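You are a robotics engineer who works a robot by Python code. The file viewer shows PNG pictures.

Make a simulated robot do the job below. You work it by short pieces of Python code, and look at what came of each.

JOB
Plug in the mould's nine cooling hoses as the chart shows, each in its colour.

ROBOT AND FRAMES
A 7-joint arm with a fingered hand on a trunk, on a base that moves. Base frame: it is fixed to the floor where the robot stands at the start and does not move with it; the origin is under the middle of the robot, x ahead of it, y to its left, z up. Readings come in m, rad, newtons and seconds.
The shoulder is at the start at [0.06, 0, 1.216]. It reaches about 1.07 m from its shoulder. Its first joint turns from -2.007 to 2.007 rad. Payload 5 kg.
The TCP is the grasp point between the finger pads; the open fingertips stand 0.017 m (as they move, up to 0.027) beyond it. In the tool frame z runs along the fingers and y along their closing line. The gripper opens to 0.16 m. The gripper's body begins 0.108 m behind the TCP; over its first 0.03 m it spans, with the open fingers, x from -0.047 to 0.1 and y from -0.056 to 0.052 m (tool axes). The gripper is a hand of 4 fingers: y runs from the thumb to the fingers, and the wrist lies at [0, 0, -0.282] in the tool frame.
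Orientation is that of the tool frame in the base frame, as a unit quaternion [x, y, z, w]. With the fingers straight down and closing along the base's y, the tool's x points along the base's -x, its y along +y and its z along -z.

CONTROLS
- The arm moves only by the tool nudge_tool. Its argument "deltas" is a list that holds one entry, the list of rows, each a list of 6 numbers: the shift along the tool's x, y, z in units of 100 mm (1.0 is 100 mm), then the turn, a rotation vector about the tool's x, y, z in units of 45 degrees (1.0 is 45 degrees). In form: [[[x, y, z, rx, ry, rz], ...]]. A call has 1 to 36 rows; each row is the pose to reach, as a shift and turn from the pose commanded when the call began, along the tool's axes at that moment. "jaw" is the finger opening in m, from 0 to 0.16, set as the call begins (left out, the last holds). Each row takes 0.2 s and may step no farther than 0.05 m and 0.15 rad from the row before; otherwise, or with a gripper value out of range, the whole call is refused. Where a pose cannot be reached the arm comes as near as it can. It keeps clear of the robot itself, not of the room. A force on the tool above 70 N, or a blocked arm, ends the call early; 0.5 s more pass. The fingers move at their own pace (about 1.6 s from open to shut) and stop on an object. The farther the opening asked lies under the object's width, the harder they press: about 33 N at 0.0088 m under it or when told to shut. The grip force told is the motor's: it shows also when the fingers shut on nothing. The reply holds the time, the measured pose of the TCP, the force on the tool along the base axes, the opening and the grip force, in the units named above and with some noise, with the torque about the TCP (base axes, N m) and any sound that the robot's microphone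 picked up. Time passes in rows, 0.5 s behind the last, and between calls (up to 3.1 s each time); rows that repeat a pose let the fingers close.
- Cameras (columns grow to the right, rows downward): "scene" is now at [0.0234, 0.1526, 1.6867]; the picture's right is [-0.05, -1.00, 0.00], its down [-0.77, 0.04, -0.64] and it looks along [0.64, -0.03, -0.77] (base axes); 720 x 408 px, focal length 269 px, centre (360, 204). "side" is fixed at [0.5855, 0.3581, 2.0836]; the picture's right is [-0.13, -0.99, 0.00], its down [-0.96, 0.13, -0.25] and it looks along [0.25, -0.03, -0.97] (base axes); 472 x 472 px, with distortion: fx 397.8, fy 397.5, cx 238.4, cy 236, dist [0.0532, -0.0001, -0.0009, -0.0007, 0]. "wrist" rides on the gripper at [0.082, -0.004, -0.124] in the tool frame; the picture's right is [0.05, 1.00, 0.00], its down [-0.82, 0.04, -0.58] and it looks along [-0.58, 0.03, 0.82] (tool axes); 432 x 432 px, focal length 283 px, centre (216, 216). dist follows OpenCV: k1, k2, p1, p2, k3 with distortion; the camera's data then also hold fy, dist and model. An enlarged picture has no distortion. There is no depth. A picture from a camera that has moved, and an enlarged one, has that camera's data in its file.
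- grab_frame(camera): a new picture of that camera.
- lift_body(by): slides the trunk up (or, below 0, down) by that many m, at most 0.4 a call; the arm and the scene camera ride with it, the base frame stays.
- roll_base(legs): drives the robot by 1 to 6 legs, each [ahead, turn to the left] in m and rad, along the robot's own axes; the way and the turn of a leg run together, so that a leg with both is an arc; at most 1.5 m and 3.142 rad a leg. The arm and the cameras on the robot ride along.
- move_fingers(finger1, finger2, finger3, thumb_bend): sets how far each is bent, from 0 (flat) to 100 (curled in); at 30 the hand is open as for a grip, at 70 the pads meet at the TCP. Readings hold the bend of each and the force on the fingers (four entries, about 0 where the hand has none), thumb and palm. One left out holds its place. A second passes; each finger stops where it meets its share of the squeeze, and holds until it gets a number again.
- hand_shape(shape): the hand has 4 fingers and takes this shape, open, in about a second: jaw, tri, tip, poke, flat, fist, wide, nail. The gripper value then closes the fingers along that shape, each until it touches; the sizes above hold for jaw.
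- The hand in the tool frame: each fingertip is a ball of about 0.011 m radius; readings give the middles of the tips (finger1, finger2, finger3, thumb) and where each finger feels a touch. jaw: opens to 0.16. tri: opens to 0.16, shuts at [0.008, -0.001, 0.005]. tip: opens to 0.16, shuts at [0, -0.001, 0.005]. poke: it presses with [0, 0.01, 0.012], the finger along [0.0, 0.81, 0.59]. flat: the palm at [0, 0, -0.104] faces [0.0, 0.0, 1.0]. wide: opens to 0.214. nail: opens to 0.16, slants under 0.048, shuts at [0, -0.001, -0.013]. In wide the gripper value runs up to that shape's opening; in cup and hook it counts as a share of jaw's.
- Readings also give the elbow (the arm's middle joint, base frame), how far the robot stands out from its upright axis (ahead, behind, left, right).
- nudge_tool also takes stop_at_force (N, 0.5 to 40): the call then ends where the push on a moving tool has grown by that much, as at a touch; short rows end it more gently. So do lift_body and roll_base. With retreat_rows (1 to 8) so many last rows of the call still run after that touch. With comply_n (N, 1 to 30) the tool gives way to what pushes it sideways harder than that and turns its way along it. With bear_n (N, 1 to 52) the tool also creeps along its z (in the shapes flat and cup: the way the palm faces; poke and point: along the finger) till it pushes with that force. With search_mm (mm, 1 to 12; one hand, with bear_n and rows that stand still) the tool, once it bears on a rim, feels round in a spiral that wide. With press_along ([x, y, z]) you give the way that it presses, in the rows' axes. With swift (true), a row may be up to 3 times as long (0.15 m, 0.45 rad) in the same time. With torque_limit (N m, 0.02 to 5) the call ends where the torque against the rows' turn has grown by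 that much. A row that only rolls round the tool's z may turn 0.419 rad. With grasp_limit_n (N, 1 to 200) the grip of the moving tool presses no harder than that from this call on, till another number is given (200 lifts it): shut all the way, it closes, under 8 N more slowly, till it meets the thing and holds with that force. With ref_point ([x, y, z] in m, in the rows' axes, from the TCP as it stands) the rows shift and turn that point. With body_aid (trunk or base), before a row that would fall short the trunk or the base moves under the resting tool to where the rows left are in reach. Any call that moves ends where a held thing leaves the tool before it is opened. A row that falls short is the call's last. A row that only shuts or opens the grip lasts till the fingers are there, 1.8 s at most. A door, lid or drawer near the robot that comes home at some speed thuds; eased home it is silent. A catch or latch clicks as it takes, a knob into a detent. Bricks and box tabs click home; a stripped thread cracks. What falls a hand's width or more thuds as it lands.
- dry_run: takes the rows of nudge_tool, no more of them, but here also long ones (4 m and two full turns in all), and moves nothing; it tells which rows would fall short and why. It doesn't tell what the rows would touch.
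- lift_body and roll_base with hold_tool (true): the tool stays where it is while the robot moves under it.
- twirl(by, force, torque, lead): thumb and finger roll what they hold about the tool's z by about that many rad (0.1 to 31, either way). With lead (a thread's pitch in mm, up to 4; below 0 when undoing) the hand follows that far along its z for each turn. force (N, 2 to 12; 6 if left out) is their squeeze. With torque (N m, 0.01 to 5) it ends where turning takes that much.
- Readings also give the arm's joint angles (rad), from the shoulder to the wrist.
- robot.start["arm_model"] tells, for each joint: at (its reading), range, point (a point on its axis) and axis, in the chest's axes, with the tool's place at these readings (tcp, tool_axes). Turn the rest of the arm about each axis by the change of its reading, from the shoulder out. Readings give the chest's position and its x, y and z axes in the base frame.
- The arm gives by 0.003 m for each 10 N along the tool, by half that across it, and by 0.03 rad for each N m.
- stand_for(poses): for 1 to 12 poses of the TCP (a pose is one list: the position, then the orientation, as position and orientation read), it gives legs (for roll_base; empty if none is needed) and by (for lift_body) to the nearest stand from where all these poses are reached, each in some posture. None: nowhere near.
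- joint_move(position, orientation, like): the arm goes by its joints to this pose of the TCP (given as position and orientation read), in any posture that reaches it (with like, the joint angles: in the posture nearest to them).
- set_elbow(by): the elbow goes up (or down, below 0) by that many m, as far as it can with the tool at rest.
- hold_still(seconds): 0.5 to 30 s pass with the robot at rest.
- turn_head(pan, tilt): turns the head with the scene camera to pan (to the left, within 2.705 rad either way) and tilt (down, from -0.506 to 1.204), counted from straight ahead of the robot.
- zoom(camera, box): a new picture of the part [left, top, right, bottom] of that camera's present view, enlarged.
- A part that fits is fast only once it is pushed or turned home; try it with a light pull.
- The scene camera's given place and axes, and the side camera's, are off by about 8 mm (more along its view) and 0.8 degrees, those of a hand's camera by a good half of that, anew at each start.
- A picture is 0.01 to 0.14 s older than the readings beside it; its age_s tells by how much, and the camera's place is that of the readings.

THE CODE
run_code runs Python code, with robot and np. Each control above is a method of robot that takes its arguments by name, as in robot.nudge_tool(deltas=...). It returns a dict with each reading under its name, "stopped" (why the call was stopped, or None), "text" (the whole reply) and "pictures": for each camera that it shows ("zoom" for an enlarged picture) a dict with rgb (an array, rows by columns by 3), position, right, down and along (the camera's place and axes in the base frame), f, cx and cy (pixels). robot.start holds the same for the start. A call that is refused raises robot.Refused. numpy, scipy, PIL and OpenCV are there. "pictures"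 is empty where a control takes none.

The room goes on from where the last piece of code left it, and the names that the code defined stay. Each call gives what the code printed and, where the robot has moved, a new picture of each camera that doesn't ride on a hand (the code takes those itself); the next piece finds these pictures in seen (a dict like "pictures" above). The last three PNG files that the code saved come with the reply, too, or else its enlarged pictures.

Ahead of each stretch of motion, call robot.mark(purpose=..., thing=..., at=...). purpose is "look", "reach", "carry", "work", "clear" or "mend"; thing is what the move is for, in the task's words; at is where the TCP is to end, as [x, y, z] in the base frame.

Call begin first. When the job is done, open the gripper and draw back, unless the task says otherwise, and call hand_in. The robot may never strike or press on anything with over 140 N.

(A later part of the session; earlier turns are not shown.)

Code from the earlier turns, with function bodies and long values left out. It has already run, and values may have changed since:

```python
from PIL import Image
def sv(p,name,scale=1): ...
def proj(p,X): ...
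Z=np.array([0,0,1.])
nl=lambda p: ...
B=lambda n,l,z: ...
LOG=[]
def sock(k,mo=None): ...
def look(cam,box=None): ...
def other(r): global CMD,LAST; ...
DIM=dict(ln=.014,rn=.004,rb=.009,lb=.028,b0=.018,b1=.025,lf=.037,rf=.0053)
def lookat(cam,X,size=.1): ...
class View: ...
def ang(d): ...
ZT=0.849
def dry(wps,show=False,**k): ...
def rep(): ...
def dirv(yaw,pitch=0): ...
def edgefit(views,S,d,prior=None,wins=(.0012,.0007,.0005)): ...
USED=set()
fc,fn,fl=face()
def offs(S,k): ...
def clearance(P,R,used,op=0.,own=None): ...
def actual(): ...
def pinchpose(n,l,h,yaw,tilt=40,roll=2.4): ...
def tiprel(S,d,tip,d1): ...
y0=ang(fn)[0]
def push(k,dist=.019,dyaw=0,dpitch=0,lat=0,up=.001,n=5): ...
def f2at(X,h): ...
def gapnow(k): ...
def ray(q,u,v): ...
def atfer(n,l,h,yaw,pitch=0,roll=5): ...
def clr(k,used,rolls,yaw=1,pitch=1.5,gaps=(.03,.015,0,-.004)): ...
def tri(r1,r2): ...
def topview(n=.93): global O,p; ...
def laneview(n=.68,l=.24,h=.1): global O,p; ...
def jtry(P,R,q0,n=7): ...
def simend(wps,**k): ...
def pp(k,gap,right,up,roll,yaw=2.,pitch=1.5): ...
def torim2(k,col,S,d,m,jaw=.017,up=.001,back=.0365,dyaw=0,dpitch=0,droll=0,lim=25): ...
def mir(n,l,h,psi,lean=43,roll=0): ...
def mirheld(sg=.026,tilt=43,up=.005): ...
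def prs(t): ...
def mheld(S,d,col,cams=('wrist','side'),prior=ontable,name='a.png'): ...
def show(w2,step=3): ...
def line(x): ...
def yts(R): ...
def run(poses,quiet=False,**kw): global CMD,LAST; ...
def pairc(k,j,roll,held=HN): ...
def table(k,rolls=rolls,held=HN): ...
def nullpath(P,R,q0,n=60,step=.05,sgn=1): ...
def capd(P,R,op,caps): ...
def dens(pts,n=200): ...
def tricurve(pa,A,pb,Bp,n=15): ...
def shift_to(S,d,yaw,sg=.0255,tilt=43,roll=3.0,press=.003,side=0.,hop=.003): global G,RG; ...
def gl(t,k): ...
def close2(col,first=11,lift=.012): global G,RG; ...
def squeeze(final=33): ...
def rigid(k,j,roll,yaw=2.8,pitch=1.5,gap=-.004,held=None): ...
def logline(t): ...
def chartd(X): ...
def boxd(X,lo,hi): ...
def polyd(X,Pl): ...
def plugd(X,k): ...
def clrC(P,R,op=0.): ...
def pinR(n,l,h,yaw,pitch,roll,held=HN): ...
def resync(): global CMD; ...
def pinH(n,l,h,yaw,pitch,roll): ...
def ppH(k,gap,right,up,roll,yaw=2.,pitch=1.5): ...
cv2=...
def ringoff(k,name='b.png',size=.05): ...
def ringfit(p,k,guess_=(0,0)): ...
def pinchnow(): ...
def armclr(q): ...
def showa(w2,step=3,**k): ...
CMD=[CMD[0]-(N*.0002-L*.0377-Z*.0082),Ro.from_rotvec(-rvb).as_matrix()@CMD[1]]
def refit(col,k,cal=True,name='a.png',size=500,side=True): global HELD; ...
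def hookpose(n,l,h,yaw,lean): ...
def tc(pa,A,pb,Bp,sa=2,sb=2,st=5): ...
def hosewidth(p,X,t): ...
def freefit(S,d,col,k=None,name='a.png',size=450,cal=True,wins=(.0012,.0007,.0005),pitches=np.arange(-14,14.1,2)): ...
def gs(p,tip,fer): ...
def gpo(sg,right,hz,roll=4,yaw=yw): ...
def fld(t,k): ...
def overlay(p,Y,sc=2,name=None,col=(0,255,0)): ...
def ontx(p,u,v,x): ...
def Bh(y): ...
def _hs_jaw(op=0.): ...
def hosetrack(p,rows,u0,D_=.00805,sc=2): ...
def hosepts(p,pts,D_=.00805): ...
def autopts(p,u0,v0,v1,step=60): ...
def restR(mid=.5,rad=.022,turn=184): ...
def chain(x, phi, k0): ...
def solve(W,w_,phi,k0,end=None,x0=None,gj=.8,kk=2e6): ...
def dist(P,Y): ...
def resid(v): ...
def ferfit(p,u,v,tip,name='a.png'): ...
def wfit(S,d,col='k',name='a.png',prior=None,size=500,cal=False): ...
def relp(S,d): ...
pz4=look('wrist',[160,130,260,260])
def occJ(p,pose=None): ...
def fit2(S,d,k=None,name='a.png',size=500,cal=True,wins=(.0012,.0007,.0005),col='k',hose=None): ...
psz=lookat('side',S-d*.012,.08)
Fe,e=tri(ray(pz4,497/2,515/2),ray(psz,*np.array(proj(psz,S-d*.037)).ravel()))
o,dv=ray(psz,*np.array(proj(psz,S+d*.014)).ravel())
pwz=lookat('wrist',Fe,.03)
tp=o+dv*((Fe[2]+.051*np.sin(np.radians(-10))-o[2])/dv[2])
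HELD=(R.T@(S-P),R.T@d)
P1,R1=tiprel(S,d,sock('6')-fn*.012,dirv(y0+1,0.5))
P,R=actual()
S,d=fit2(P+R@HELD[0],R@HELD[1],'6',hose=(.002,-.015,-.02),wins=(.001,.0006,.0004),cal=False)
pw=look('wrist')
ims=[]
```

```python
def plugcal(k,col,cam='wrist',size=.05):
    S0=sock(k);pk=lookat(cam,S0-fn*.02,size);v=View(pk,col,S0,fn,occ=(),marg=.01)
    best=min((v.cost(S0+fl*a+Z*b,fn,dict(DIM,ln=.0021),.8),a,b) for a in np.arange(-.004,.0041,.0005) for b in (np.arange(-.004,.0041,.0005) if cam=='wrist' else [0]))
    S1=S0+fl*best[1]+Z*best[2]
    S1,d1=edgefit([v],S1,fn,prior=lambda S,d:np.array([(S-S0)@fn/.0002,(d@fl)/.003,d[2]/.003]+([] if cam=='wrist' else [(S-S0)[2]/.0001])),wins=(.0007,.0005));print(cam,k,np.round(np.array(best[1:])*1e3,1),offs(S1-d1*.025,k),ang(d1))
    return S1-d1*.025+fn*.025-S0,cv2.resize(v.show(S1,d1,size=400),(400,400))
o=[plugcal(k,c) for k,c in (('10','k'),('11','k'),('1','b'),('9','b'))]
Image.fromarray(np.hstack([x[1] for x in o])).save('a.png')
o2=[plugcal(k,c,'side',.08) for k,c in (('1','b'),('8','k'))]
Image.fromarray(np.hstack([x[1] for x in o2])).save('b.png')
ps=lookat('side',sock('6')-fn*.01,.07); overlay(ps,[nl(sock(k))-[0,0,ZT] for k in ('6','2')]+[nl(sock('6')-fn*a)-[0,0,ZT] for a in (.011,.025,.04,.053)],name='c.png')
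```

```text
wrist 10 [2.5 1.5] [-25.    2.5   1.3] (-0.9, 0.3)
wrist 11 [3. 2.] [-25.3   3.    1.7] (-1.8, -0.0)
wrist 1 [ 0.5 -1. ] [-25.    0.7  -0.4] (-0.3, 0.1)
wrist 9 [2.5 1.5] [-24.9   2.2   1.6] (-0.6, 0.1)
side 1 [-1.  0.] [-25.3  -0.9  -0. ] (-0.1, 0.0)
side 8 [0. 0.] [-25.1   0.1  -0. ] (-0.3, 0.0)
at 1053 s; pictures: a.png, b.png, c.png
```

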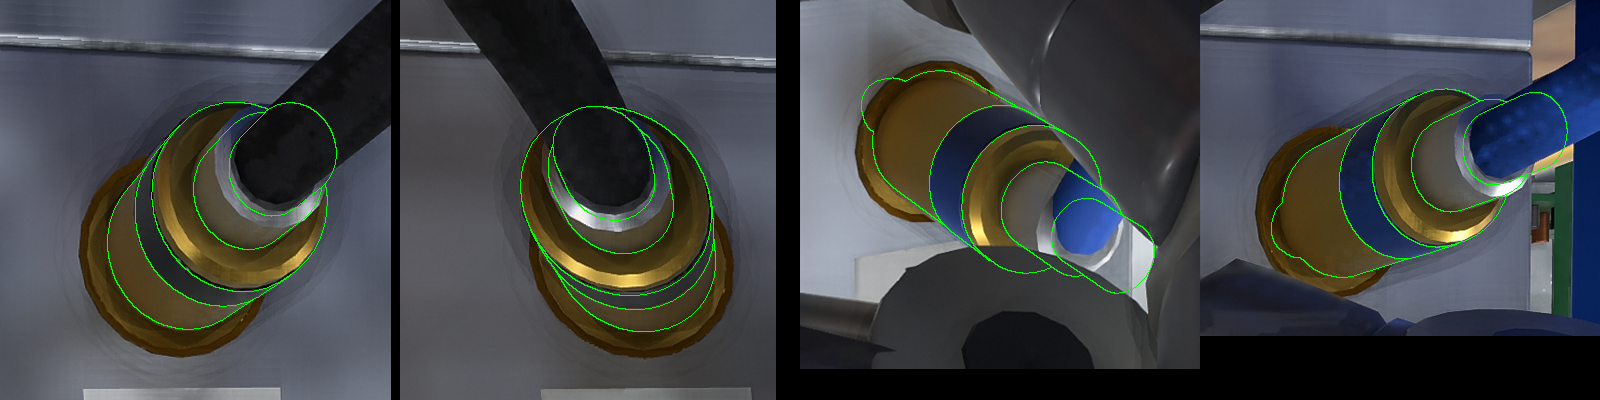

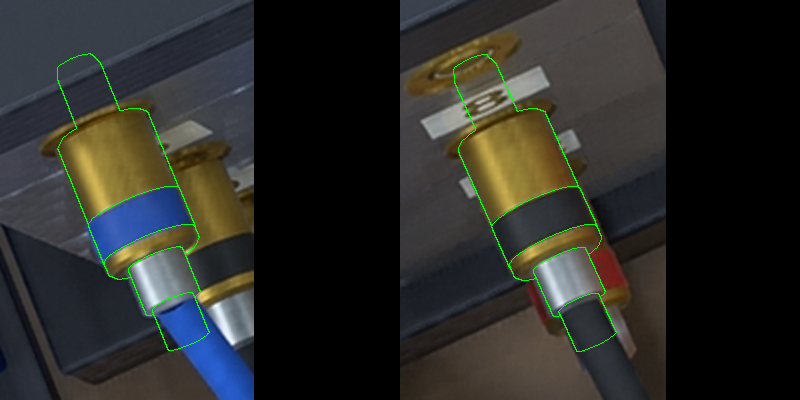

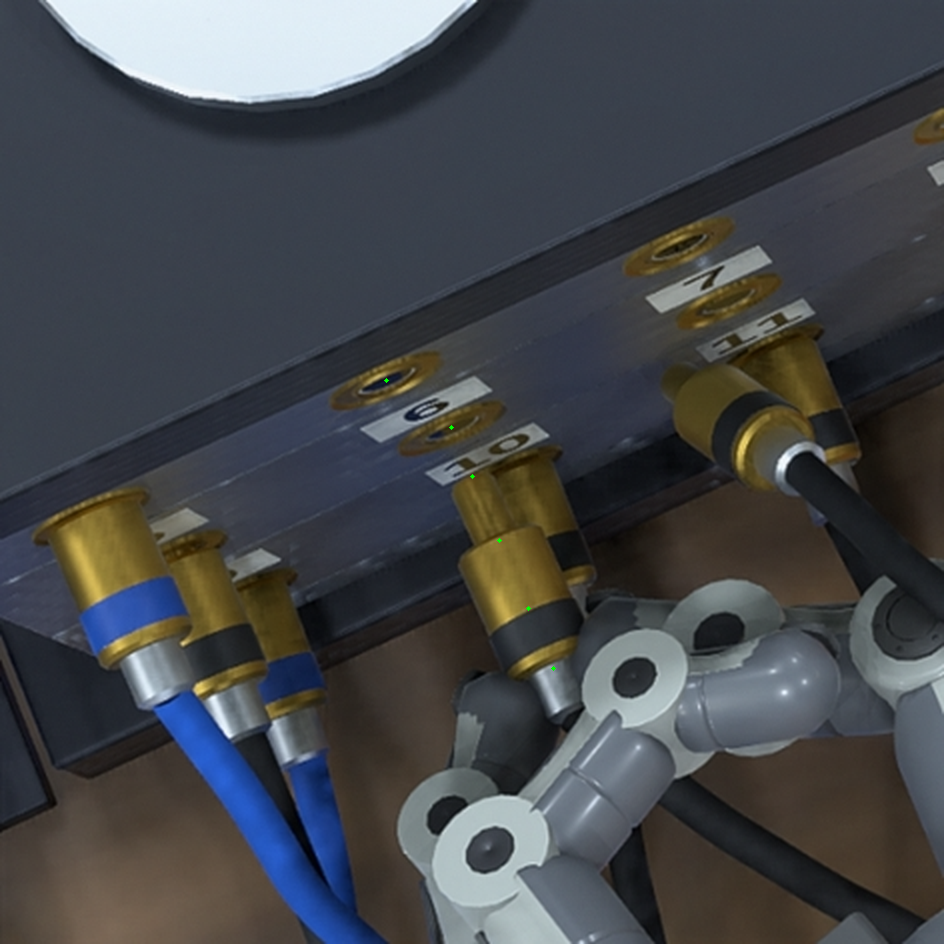

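```python
P0,R0=CMD[0].copy(),CMD[1].copy()
robot.mark(purpose='work',thing='black hose plug into port 6',at=(P0+fn*.025).tolist())
ps_=[(P0+fn*a+Z*.0008-fl*.0002,R0) for a in (.004,.008,.011,.0135,.016,.0185,.021)]
r=run(ps_,stop_at_force=5); rep()
P,R=actual();S,d=fit2(P+R@HELD[0],R@HELD[1],'6',hose=(.002,-.015,-.02),wins=(.001,.0006,.0004),cal=False)
ps=lookat('side',sock('6')-fn*.01,.07); sv(ps,'c.png',2)
```

```text
t 1054.7 nl [0.879  0.2944 0.9716] err [0. 0. 0.] F [-1.   0.3 -0.1] T [0.04 0.04 0.02] gap 0.0268 grip 7.9 q [-0.78  1.35 -0.58  1.94  0.38 -1.36 -0.45] STOP stopped in row 6: the force on the tool changed by as much as was asked; the commanded pose now lies on the row's line, as far along as the tool got 
 pinch z 0.9700 ff [0.0, 8.8, 0.1, 0.1, 6.5, 0.1] touch [None, [-0.0027, 0.0116, 0.0059], None, [-0.0035, -0.003, 0.0016]] tips [[30.9, 19.7, 6.1], [0.0, 18.7, 5.2], [-29.7, -25.7, -53.5], [0.0, -7.6, -3.0]]
S [0.9098 0.3005 0.125 ] dir (-0.6, -0.4) [ 0.2  1.1 -0.1]
back 32.4 lat 1.1 up -2.3 | t 63.0 yaw -16.2
at 1055 s; pictures: scene, side, a.png, c.png
```

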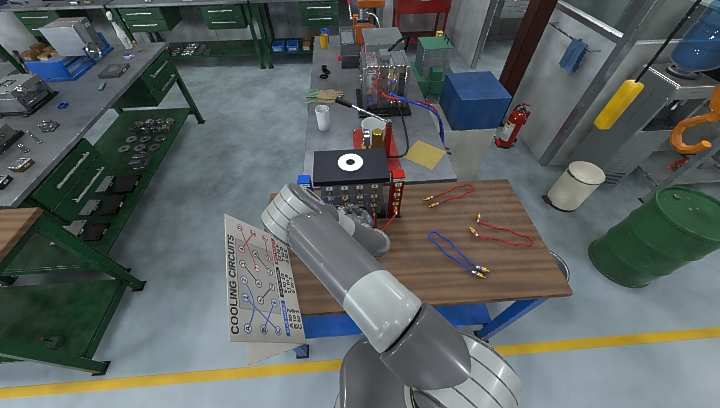

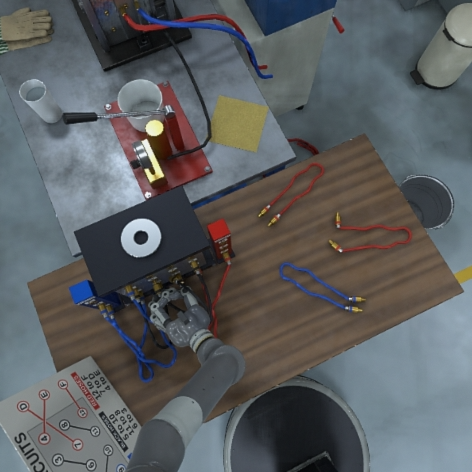

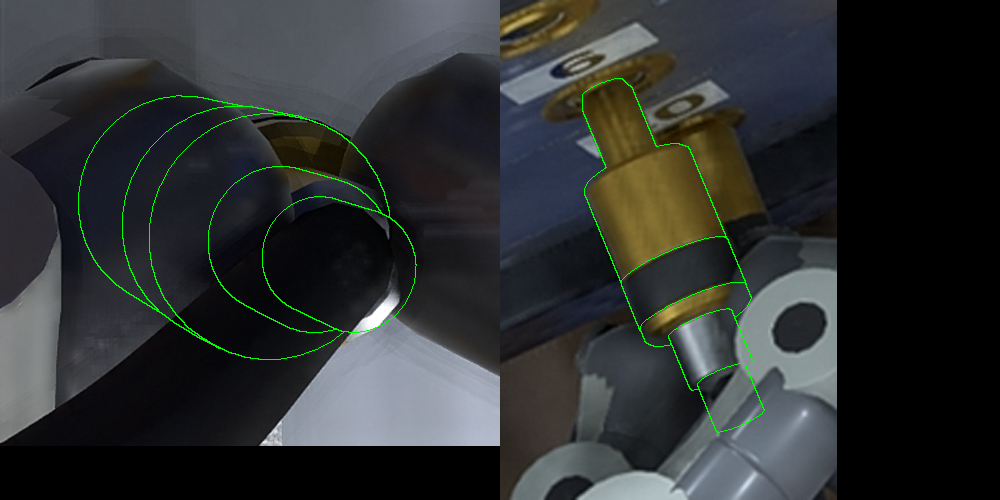

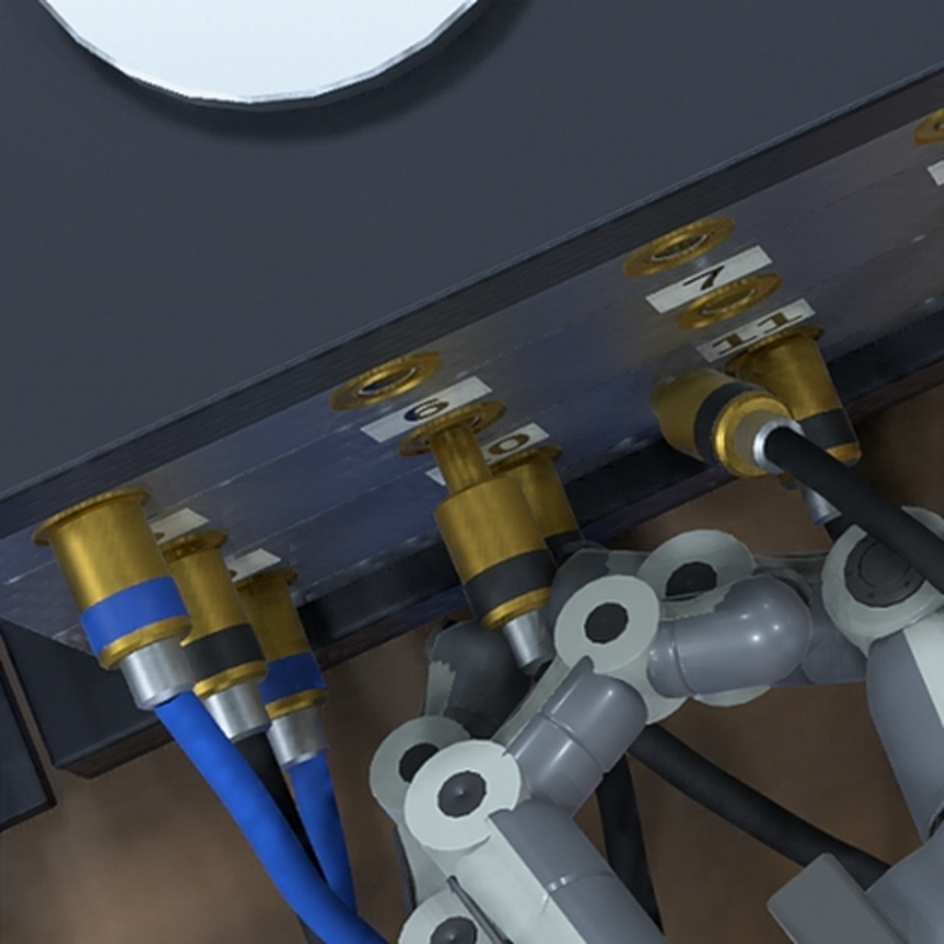

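```python
ps=lookat('side',sock('6')-fn*.003,.022)
im=np.clip(ps['rgb'].astype(float)*1.6,0,255).astype(np.uint8);im=np.array(Image.fromarray(im).resize((944,944),Image.LANCZOS));print(ps['rgb'].shape,ps['f'])
im2=im.copy()
for rad in (.0115,.005):
    for a in np.linspace(0,2*np.pi,36):
        u=np.array(proj(ps,sock('6')+fl*rad*np.cos(a)+Z*rad*np.sin(a))).ravel();cv2.circle(im2,(int((u[0]+.5)*2),int((u[1]+.5)*2)),2,(0,255,0),-1)
for s_ in (-1,1):
    for a in np.linspace(0,.014,8):
        u=np.array(proj(ps,sock('6')+fl*.0042*s_-fn*a)).ravel();cv2.circle(im2,(int((u[0]+.5)*2),int((u[1]+.5)*2)),2,(255,0,0),-1)
Image.fromarray(np.hstack([im,im2])).save('a.png')
print(LOG[-1][:300])
```

```text
(472, 472, 3) 2790.5
time: 1054.7
position: [0.745, 0.5516, 0.9716]
orientation: [-0.222, 0.817, 0.193, 0.496]
force: [-1.0, 0.0, -0.1]
wrist_torque: [0.03, 0.05, 0.02]
finger_gap: 0.0268
grasp_force: 7.9
shape: fingers
bend: [65.0, 67.0, 100.0, 68.0]
finger forces: [0.0, 8.8, 0.1, 0.1, 6.5, 0.1]
fingertips: [[0.0309, 0
at 1055 s; pictures: a.png
```

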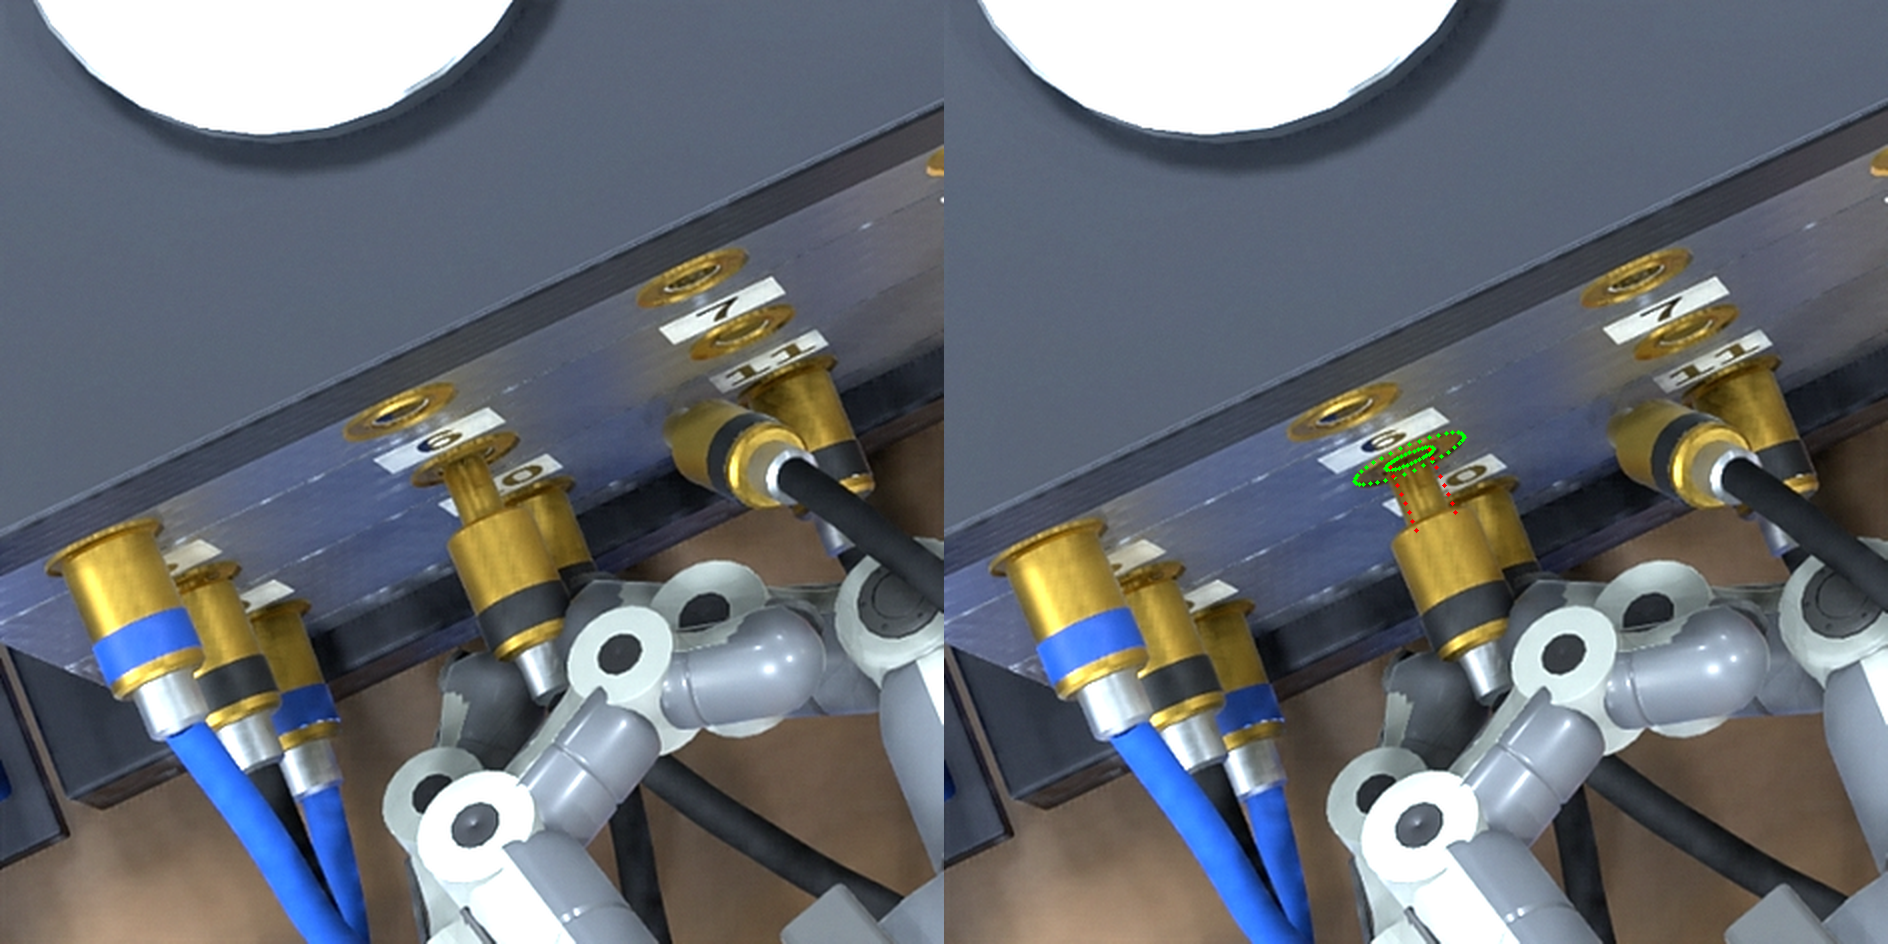

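```python
acc=np.mean([lookat('side',sock('6')-fn*.003,.022)['rgb'].astype(float) for i in range(6)],0)
c0=np.array(proj(ps,sock('6'))).ravel();x0,y0_=int(c0[0])-40,int(c0[1])-25
crop=np.clip(acc[y0_:y0_+80,x0:x0+80]*1.7,0,255).astype(np.uint8);im=np.array(Image.fromarray(crop).resize((800,800),Image.BICUBIC));im2=im.copy()
def dot(X,col):
    u=np.array(proj(ps,X)).ravel();cv2.circle(im2,(int((u[0]+.5-x0)*10),int((u[1]+.5-y0_)*10)),3,col,-1)
for rad in (.0115,.005):
    for a in np.linspace(0,2*np.pi,36): dot(sock('6')+fl*rad*np.cos(a)+Z*rad*np.sin(a),(0,255,0))
for s_ in (-1,1):
    for a in np.linspace(0,.014,8): dot(sock('6')+fl*.0042*s_-fn*a,(255,0,0))
Image.fromarray(np.hstack([im,im2])).save('a.png')
o=[plugcal(k,c) for k,c in (('10','k'),('11','k'),('1','b'),('9','b'))]
P,R=actual();print('ferrule end',offs(S-d*.037,'6'))
```

```text
wrist 10 [2.5 1.5] [-25.1   2.4   1.7] (-0.7, 0.7)
wrist 11 [3.  2.5] [-25.9   2.9   2.2] (-1.8, 0.0)
wrist 1 [0.5 0. ] [-25.    0.8   0.6] (-0.3, 0.2)
wrist 9 [2.5 2. ] [-25.    2.3   2.1] (-0.8, 0.2)
ferrule end [-50.8   1.4   0.2]
at 1055 s; pictures: a.png
```

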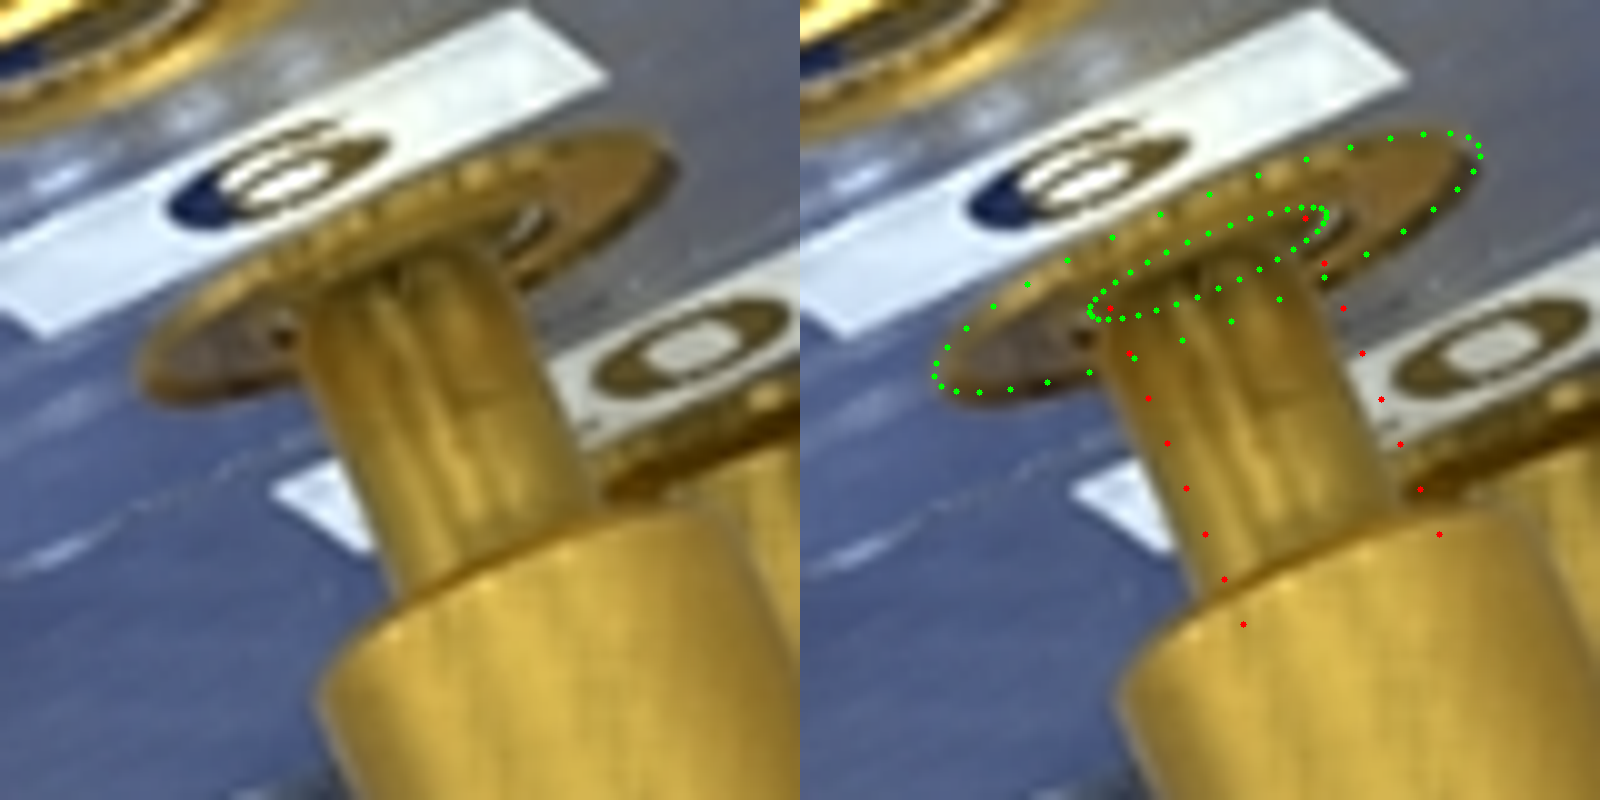

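```python
P0,R0=CMD[0].copy(),CMD[1].copy();c=-fl*.0012+Z*.0013
ps_=[(P0-fn*.002+c*.6,R0),(P0-fn*.001+c,R0)]+[(P0+fn*a+c,R0) for a in (.001,.003,.0055,.008,.0105)]
r=run(ps_,stop_at_force=5); rep()
P,R=actual();S,d=fit2(P+R@HELD[0],R@HELD[1],'6',hose=(.002,-.015,-.02),wins=(.001,.0006,.0004),cal=False)
def mouthview(k,name='c.png',half=40):
    acc=np.mean([lookat('side',sock(k)-fn*.003,.022)['rgb'].astype(float) for i in range(4)],0);ps=lookat('side',sock(k)-fn*.003,.022)
    c0=np.array(proj(ps,sock(k))).ravel();x0,y0_=int(c0[0])-half,int(c0[1])-25
    crop=np.clip(acc[y0_:y0_+2*half,x0:x0+2*half]*1.7,0,255).astype(np.uint8);im=np.array(Image.fromarray(crop).resize((20*half,20*half),Image.BICUBIC))
    def dot(X,col):
        u=np.array(proj(ps,X)).ravel();cv2.circle(im,(int((u[0]+.5-x0)*10),int((u[1]+.5-y0_)*10)),3,col,-1)
    for a in np.linspace(0,2*np.pi,36): dot(sock(k)+fl*.0115*np.cos(a)+Z*.0115*np.sin(a),(0,255,0))
    for s_ in (-1,1):
        for a in np.linspace(0,.014,8): dot(sock(k)+fl*.0042*s_-fn*a,(255,0,0))
    Image.fromarray(im).save(name)
mouthview('6')
```

```text
t 1056.8 nl [0.8831 0.2915 0.9746] err [0. 0. 0.] F [ 1.8 -0.8 -1.4] T [ 0.06  0.   -0.02] gap 0.0268 grip 6.3 q [-0.77  1.35 -0.58  1.93  0.37 -1.35 -0.45] STOP stopped in row 7: the force on the tool changed by as much as was asked; the commanded pose now lies on the row's line, as far along as the tool got 
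 pinch z 0.9719 ff [0.0, 7.8, 0.1, 0.0, 5.0, 0.1] touch [None, [-0.003, 0.0115, 0.0066], None, [-0.0034, -0.0017, 0.0018]] tips [[30.9, 19.7, 6.1], [0.0, 18.7, 5.2], [-29.7, -25.7, -53.5], [0.0, -7.6, -3.0]]
S [0.916  0.2988 0.1268] dir (-0.1, -0.5) [ 6.4 -0.4  1.7]
back 33.2 lat 0.7 up -1.9 | t 63.0 yaw -15.8
at 1059 s; pictures: scene, side, a.png, c.png
```

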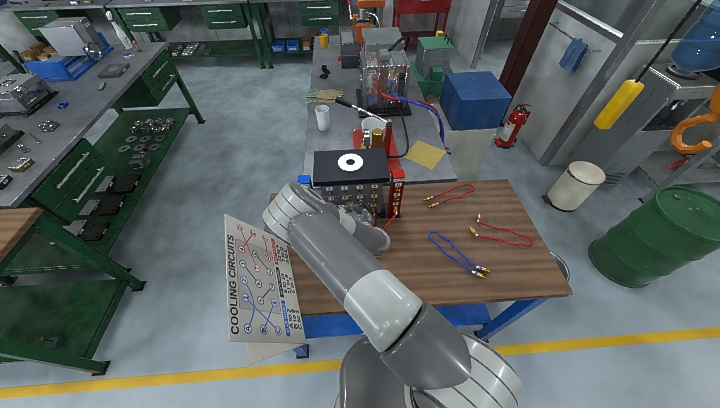

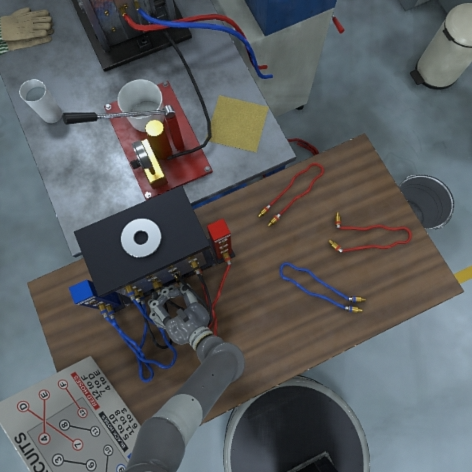

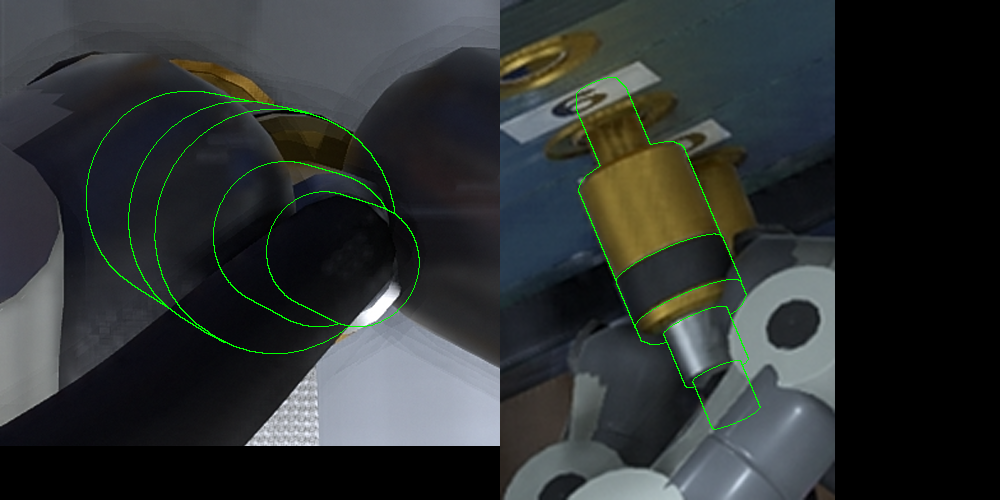

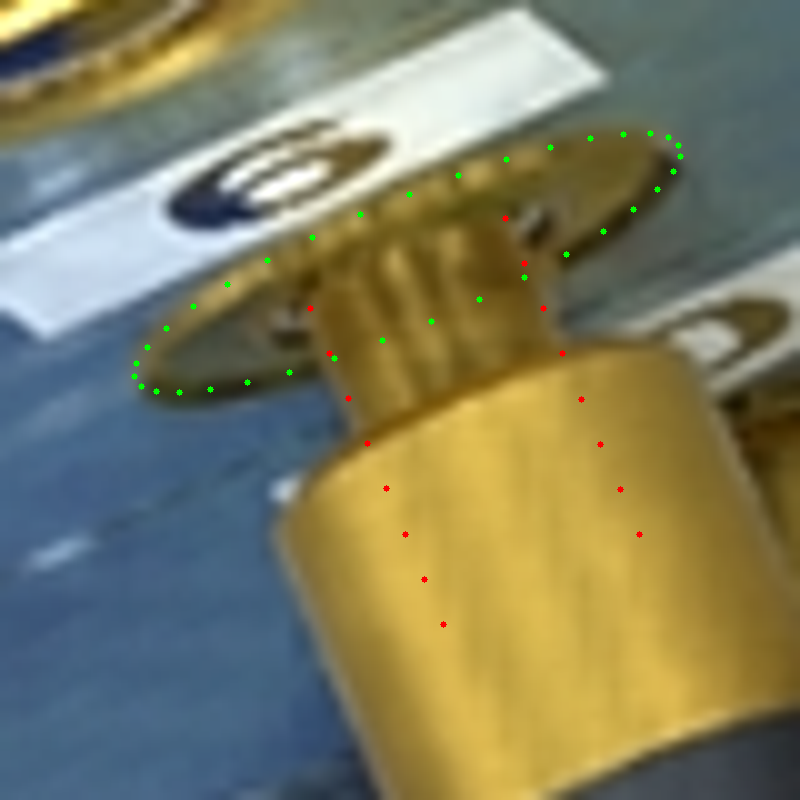

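```python
r=push('6',dist=.02,up=0); rep()
P,R=actual();S,d=fit2(sock('6')-fn*.002,fn,'6',hose=(.002,-.015,-.02),wins=(.002,.001,.0006),cal=False)
mouthview('6')
```

```text
t 1060.7 nl [0.8942 0.292  0.9718] err [-8.9036  0.5917 -2.8   ] F [-19.2  -0.8  -2. ] T [ 0.04 -0.05  0.13] gap 0.0265 grip 14.3 q [-0.76  1.36 -0.59  1.9   0.33 -1.32 -0.45]  {'heard': 'snap'}
  ff [0.0, 16.5, 0.0, 0.0, 12.4, 0.0] f3 gap 54.6 heard snap
 pinch z 0.9700 ff [0.0, 16.5, 0.0, 0.0, 12.4, 0.0] touch [None, [-0.0031, 0.0142, 0.0073], None, [-0.0047, -0.0014, 0.0037]] tips [[30.9, 19.7, 6.1], [0.3, 20.0, 5.7], [-29.7, -25.7, -53.5], [-0.3, -6.8, -3.8]]
S [0.9226 0.2996 0.1244] dir (0.6, -4.9) [13.   0.6 -1.8]
back 30.6 lat 0.1 up -3.8 | t 67.5 yaw -15.8
at 1061 s; pictures: scene, side, a.png, c.png
```

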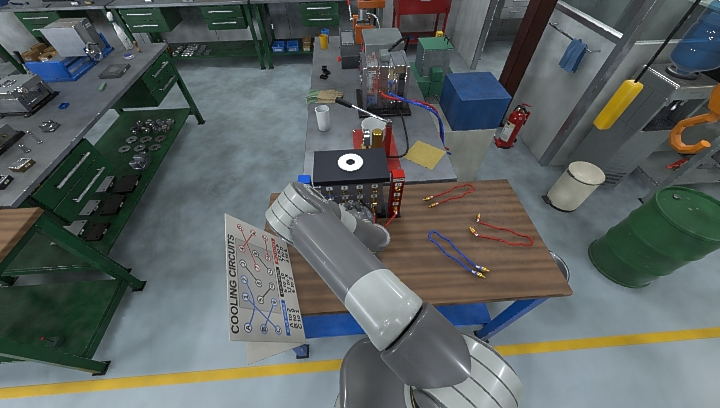

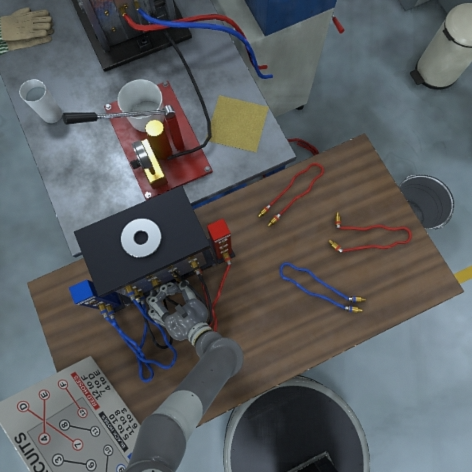

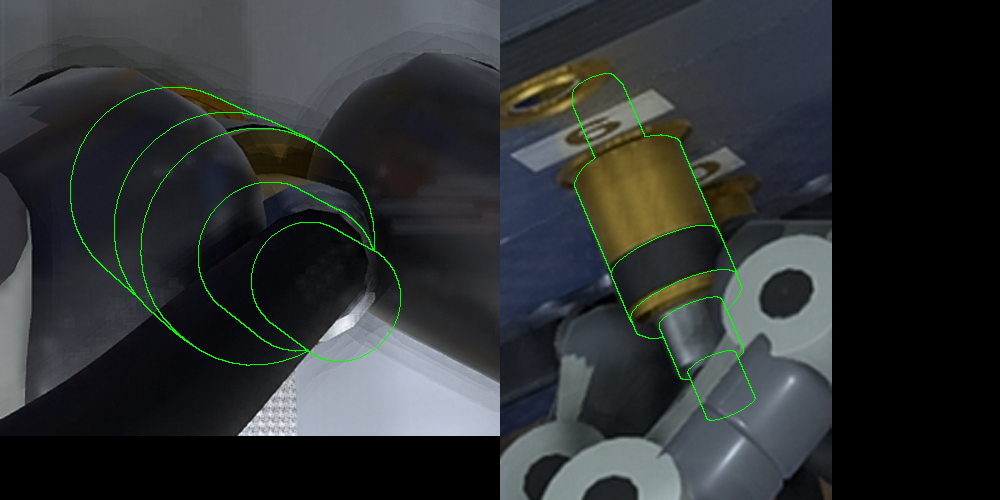

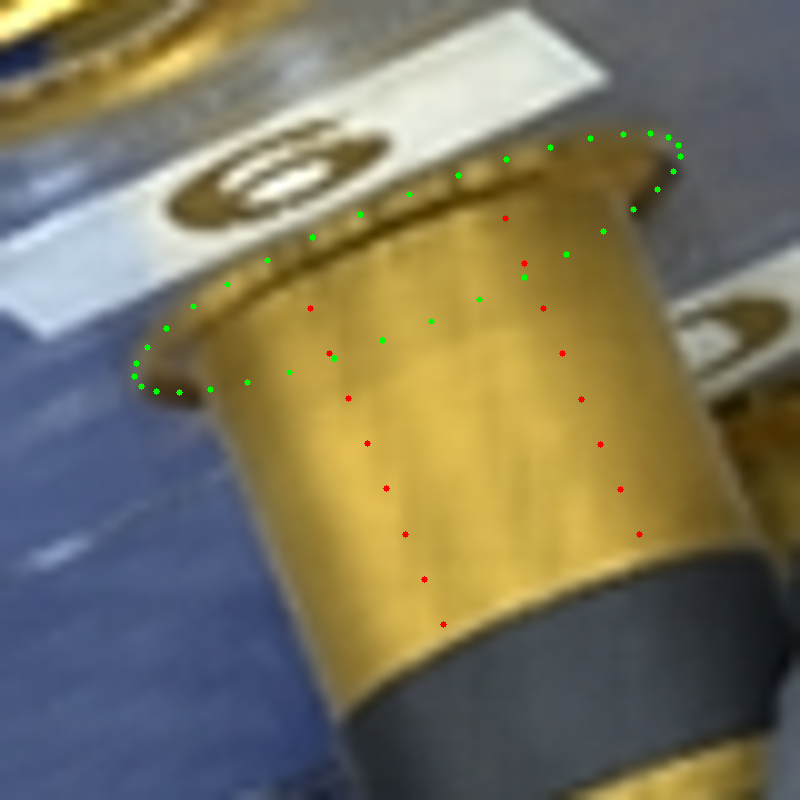

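```python
USED.add('6')
ps=lookat('side',B(.80,.24,ZT+.15),.24); sv(ps,'a.png',2)
pc=lookat('scene',B(.80,.24,ZT+.15),.2); sv(pc,'b.png',1.3)
pw=look('wrist'); sv(pw,'c.png',2)
```

```text
at 1061 s; pictures: a.png, b.png, c.png
```

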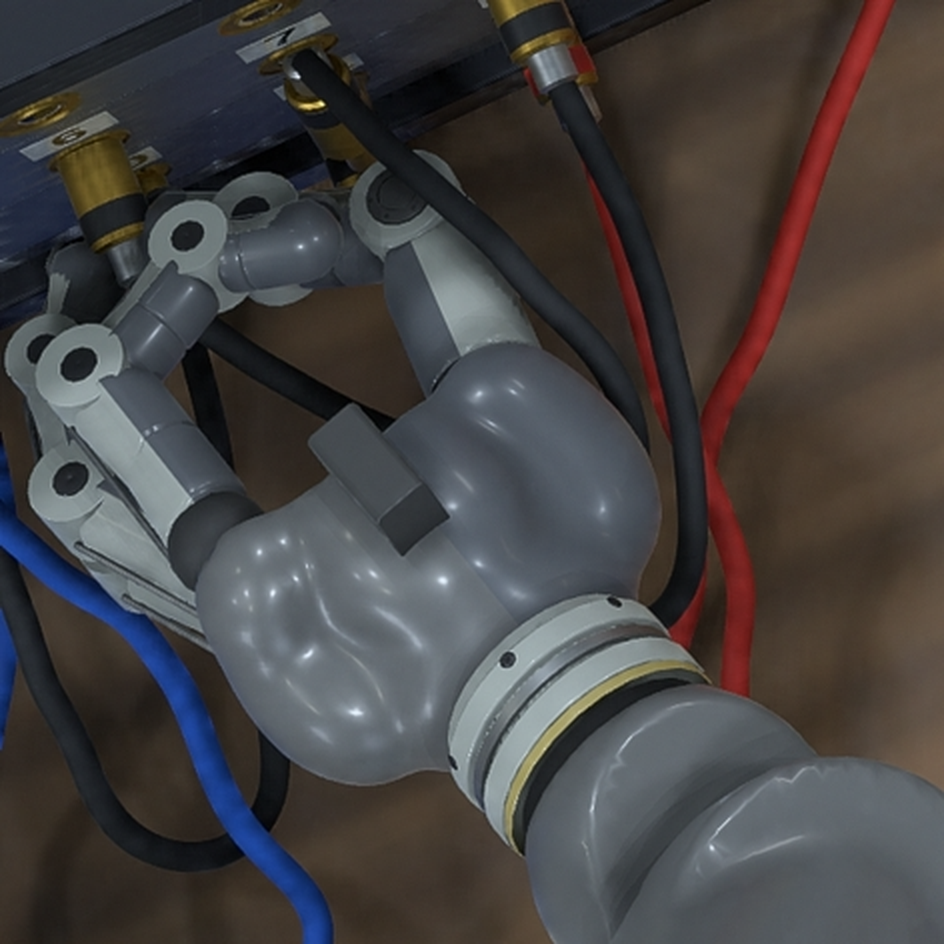

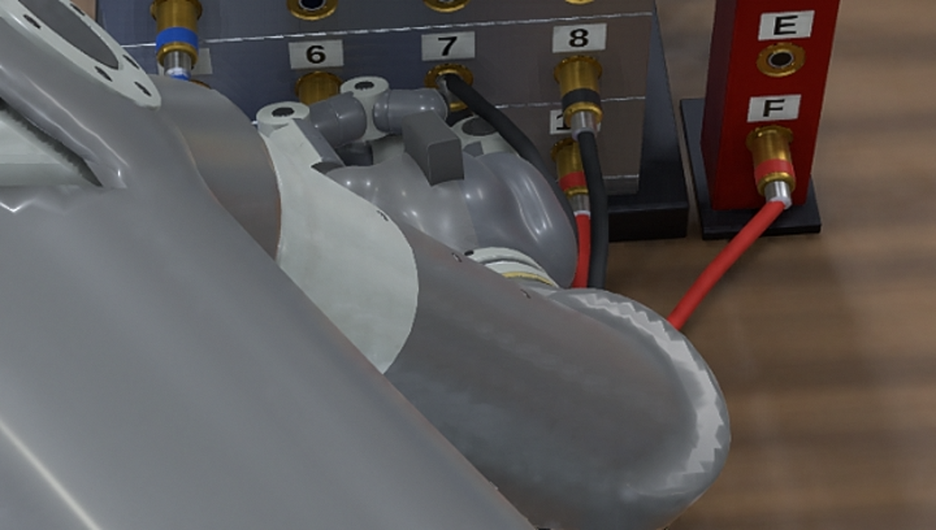

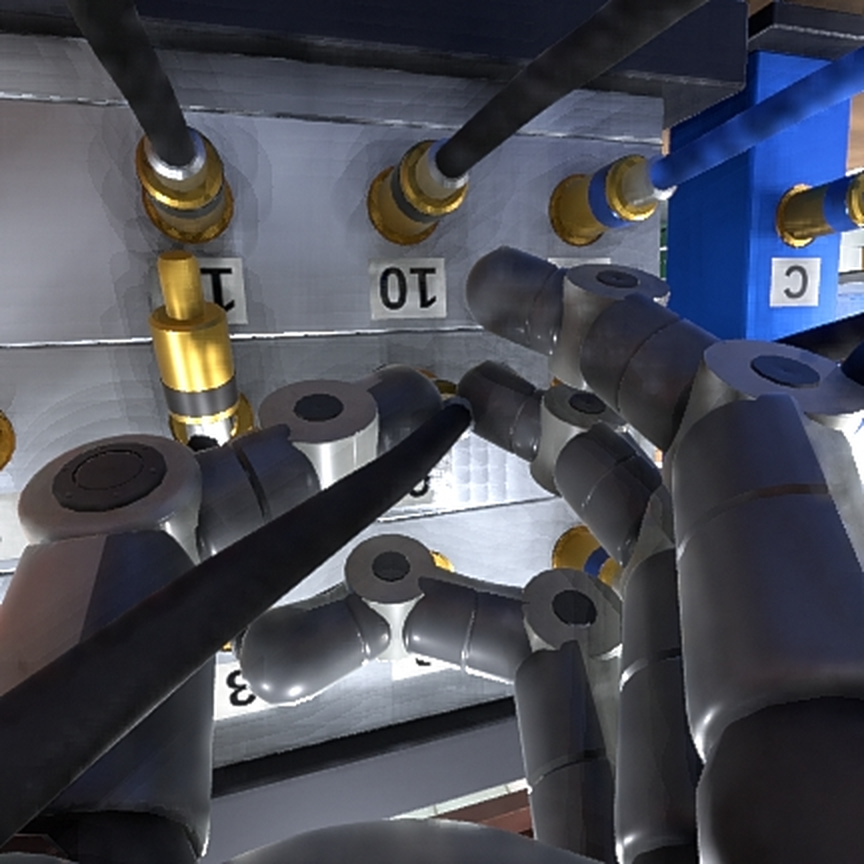

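```python
P0,R0=CMD[0].copy(),CMD[1].copy();P1=P0-fn*.009
robot.mark(purpose='clear',thing='black hose plug in port 6',at=(P0-fn*.08).tolist())
r=run([(P1,R0)],quiet=True)
r=other(robot.move_fingers(finger2=62,thumb_bend=62)); rep()
m,Pa,Ra=pinchnow();print(nl(m)-[0,0,ZT],yts(CMD[1]))
w=[(P1-fn*.02+Z*.004,R0),pinchpose(.835,.306,.14,8,56,2)]
r=run(dry(w,vmax=.014,wmax=.06,rad=.01)); rep()
ps=lookat('side',B(.80,.24,ZT+.15),.24); sv(ps,'a.png',2)
pw=look('wrist'); sv(pw,'c.png',2)
```

```text
pinch z 0.9714 ff [0.1, 0.1, 0.1, 0.0, 0.0, 0.1] touch None tips [[30.9, 19.7, 6.1], [0.0, 26.9, 6.5], [-29.7, -25.7, -53.5], [-0.2, -28.0, 2.3]]
[0.8972 0.2953 0.1231] (np.float64(12.7), np.float64(63.9), np.float64(4.0))
t 1064.7 nl [0.8284 0.3062 0.9922] err [-2.4031  0.1845  0.3534] F [-0.9 -1.4 -0.2] T [-0.04  0.01  0.02] gap 0.0426 grip 0.0 q [-0.9   1.2  -0.59  2.11  0.31 -1.14 -0.51]  
 pinch z 0.9893 ff [0.0, 0.0, 0.0, 0.1, 0.0, 0.0] touch None tips [[30.9, 19.7, 6.1], [0.0, 26.9, 6.5], [-29.7, -25.7, -53.5], [0.0, -28.5, 3.4]]
at 1065 s; pictures: scene, side, a.png, c.png
```

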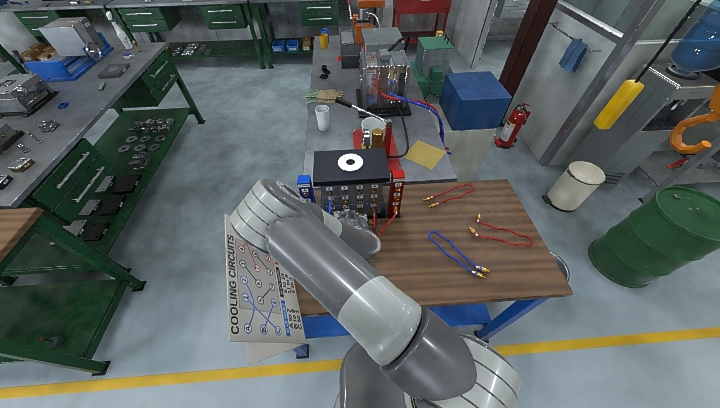

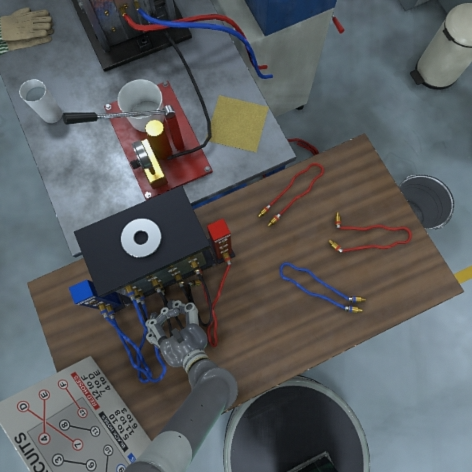

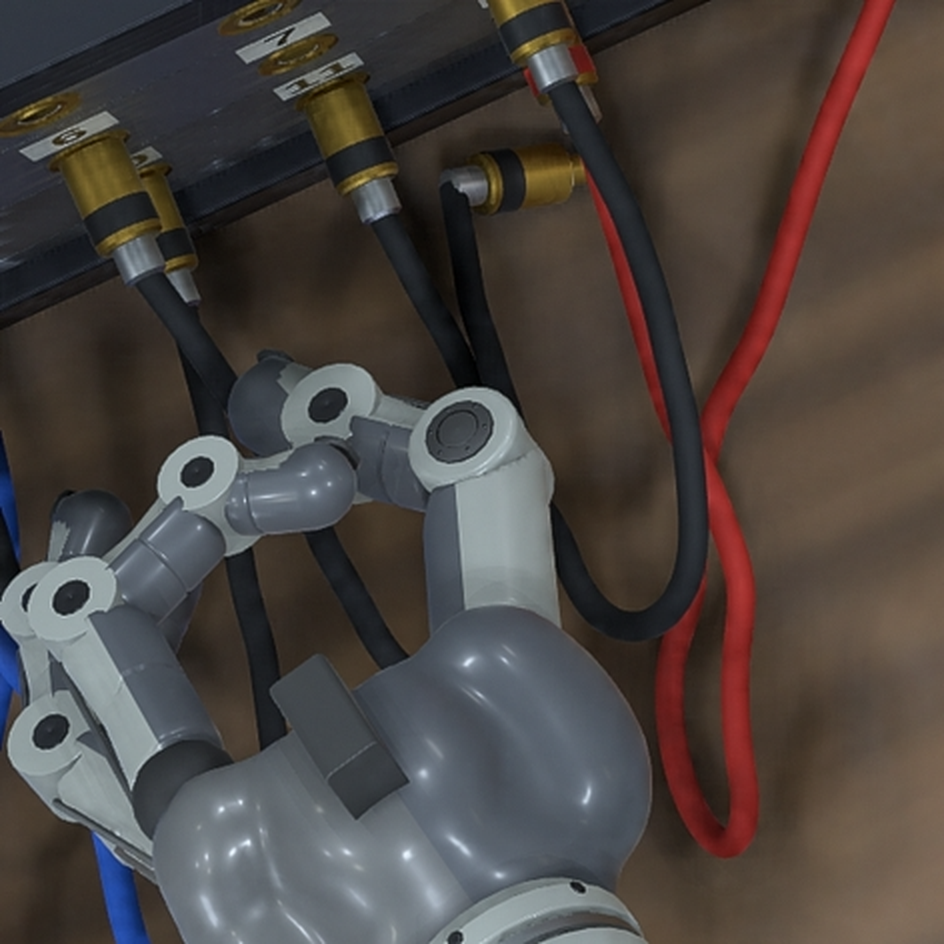

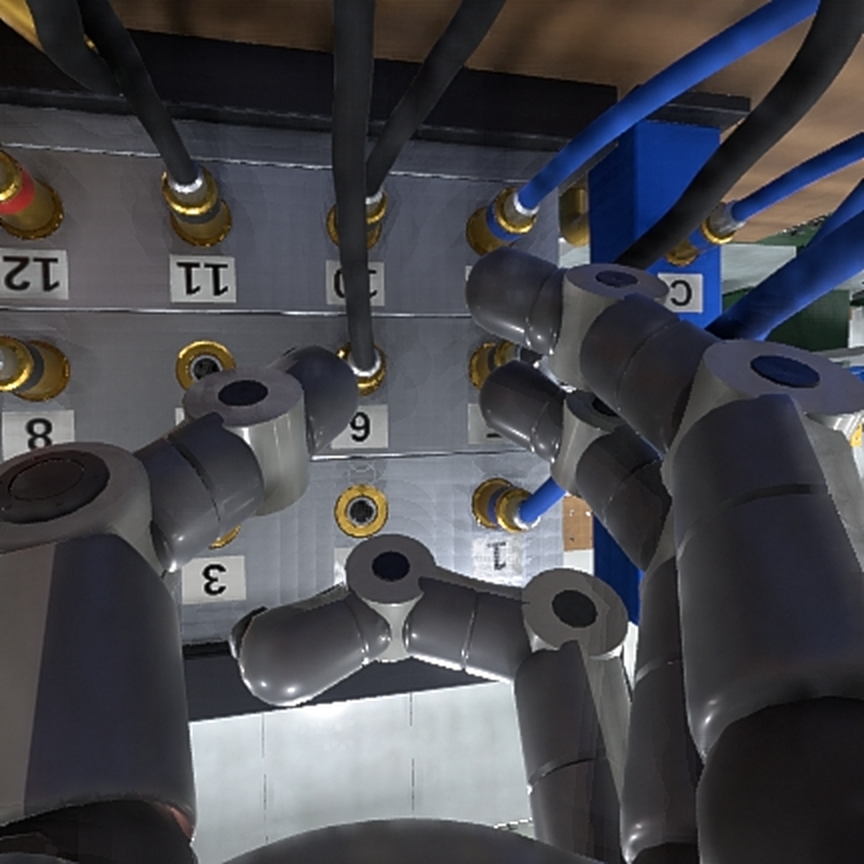

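```python
w=[pinchpose(.815,.285,.205,10,42,3),pinchpose(.77,.13,.265,22,20,8)]
robot.mark(purpose='look',thing='black hose 6-3, free plug',at=w[-1][0].tolist())
r=run(dry(w,vmax=.03,wmax=.11,show=True)); rep()
pc=lookat('scene',B(.81,.25,ZT+.06),.16); sv(pc,'a.png',1.5)
ps=lookat('side',B(.81,.24,ZT+.06),.22); sv(ps,'b.png',2)
pw=look('wrist'); sv(pw,'c.png',2)
```

```text
10 rows
[[-0.9   1.15 -0.61  2.13  0.21 -1.08 -0.5   0.  ]
 [-0.76  0.84 -0.66  2.19 -0.51 -0.78 -0.36  0.  ]
 [-0.53  0.7  -0.67  2.13 -1.24 -0.78 -0.01  0.  ]
 [-0.44  0.7  -0.75  2.02 -1.6  -0.98  0.27  0.  ]]
t 1067.1 nl [0.7668 0.1298 1.1169] err [-1.5447  0.3931 -1.8975] F [-0.2  0.2  0.7] T [-0.03  0.01  0.03] gap 0.0426 grip 0.0 q [-0.46  0.71 -0.78  2.02 -1.57 -1.    0.26]  
 pinch z 1.1119 ff [0.0, 0.0, 0.0, 0.1, 0.0, 0.0] touch None tips [[30.9, 19.7, 6.1], [0.0, 26.9, 6.5], [-29.7, -25.7, -53.5], [0.0, -28.5, 3.4]]
at 1067 s; pictures: scene, side, a.png, b.png, c.png
```

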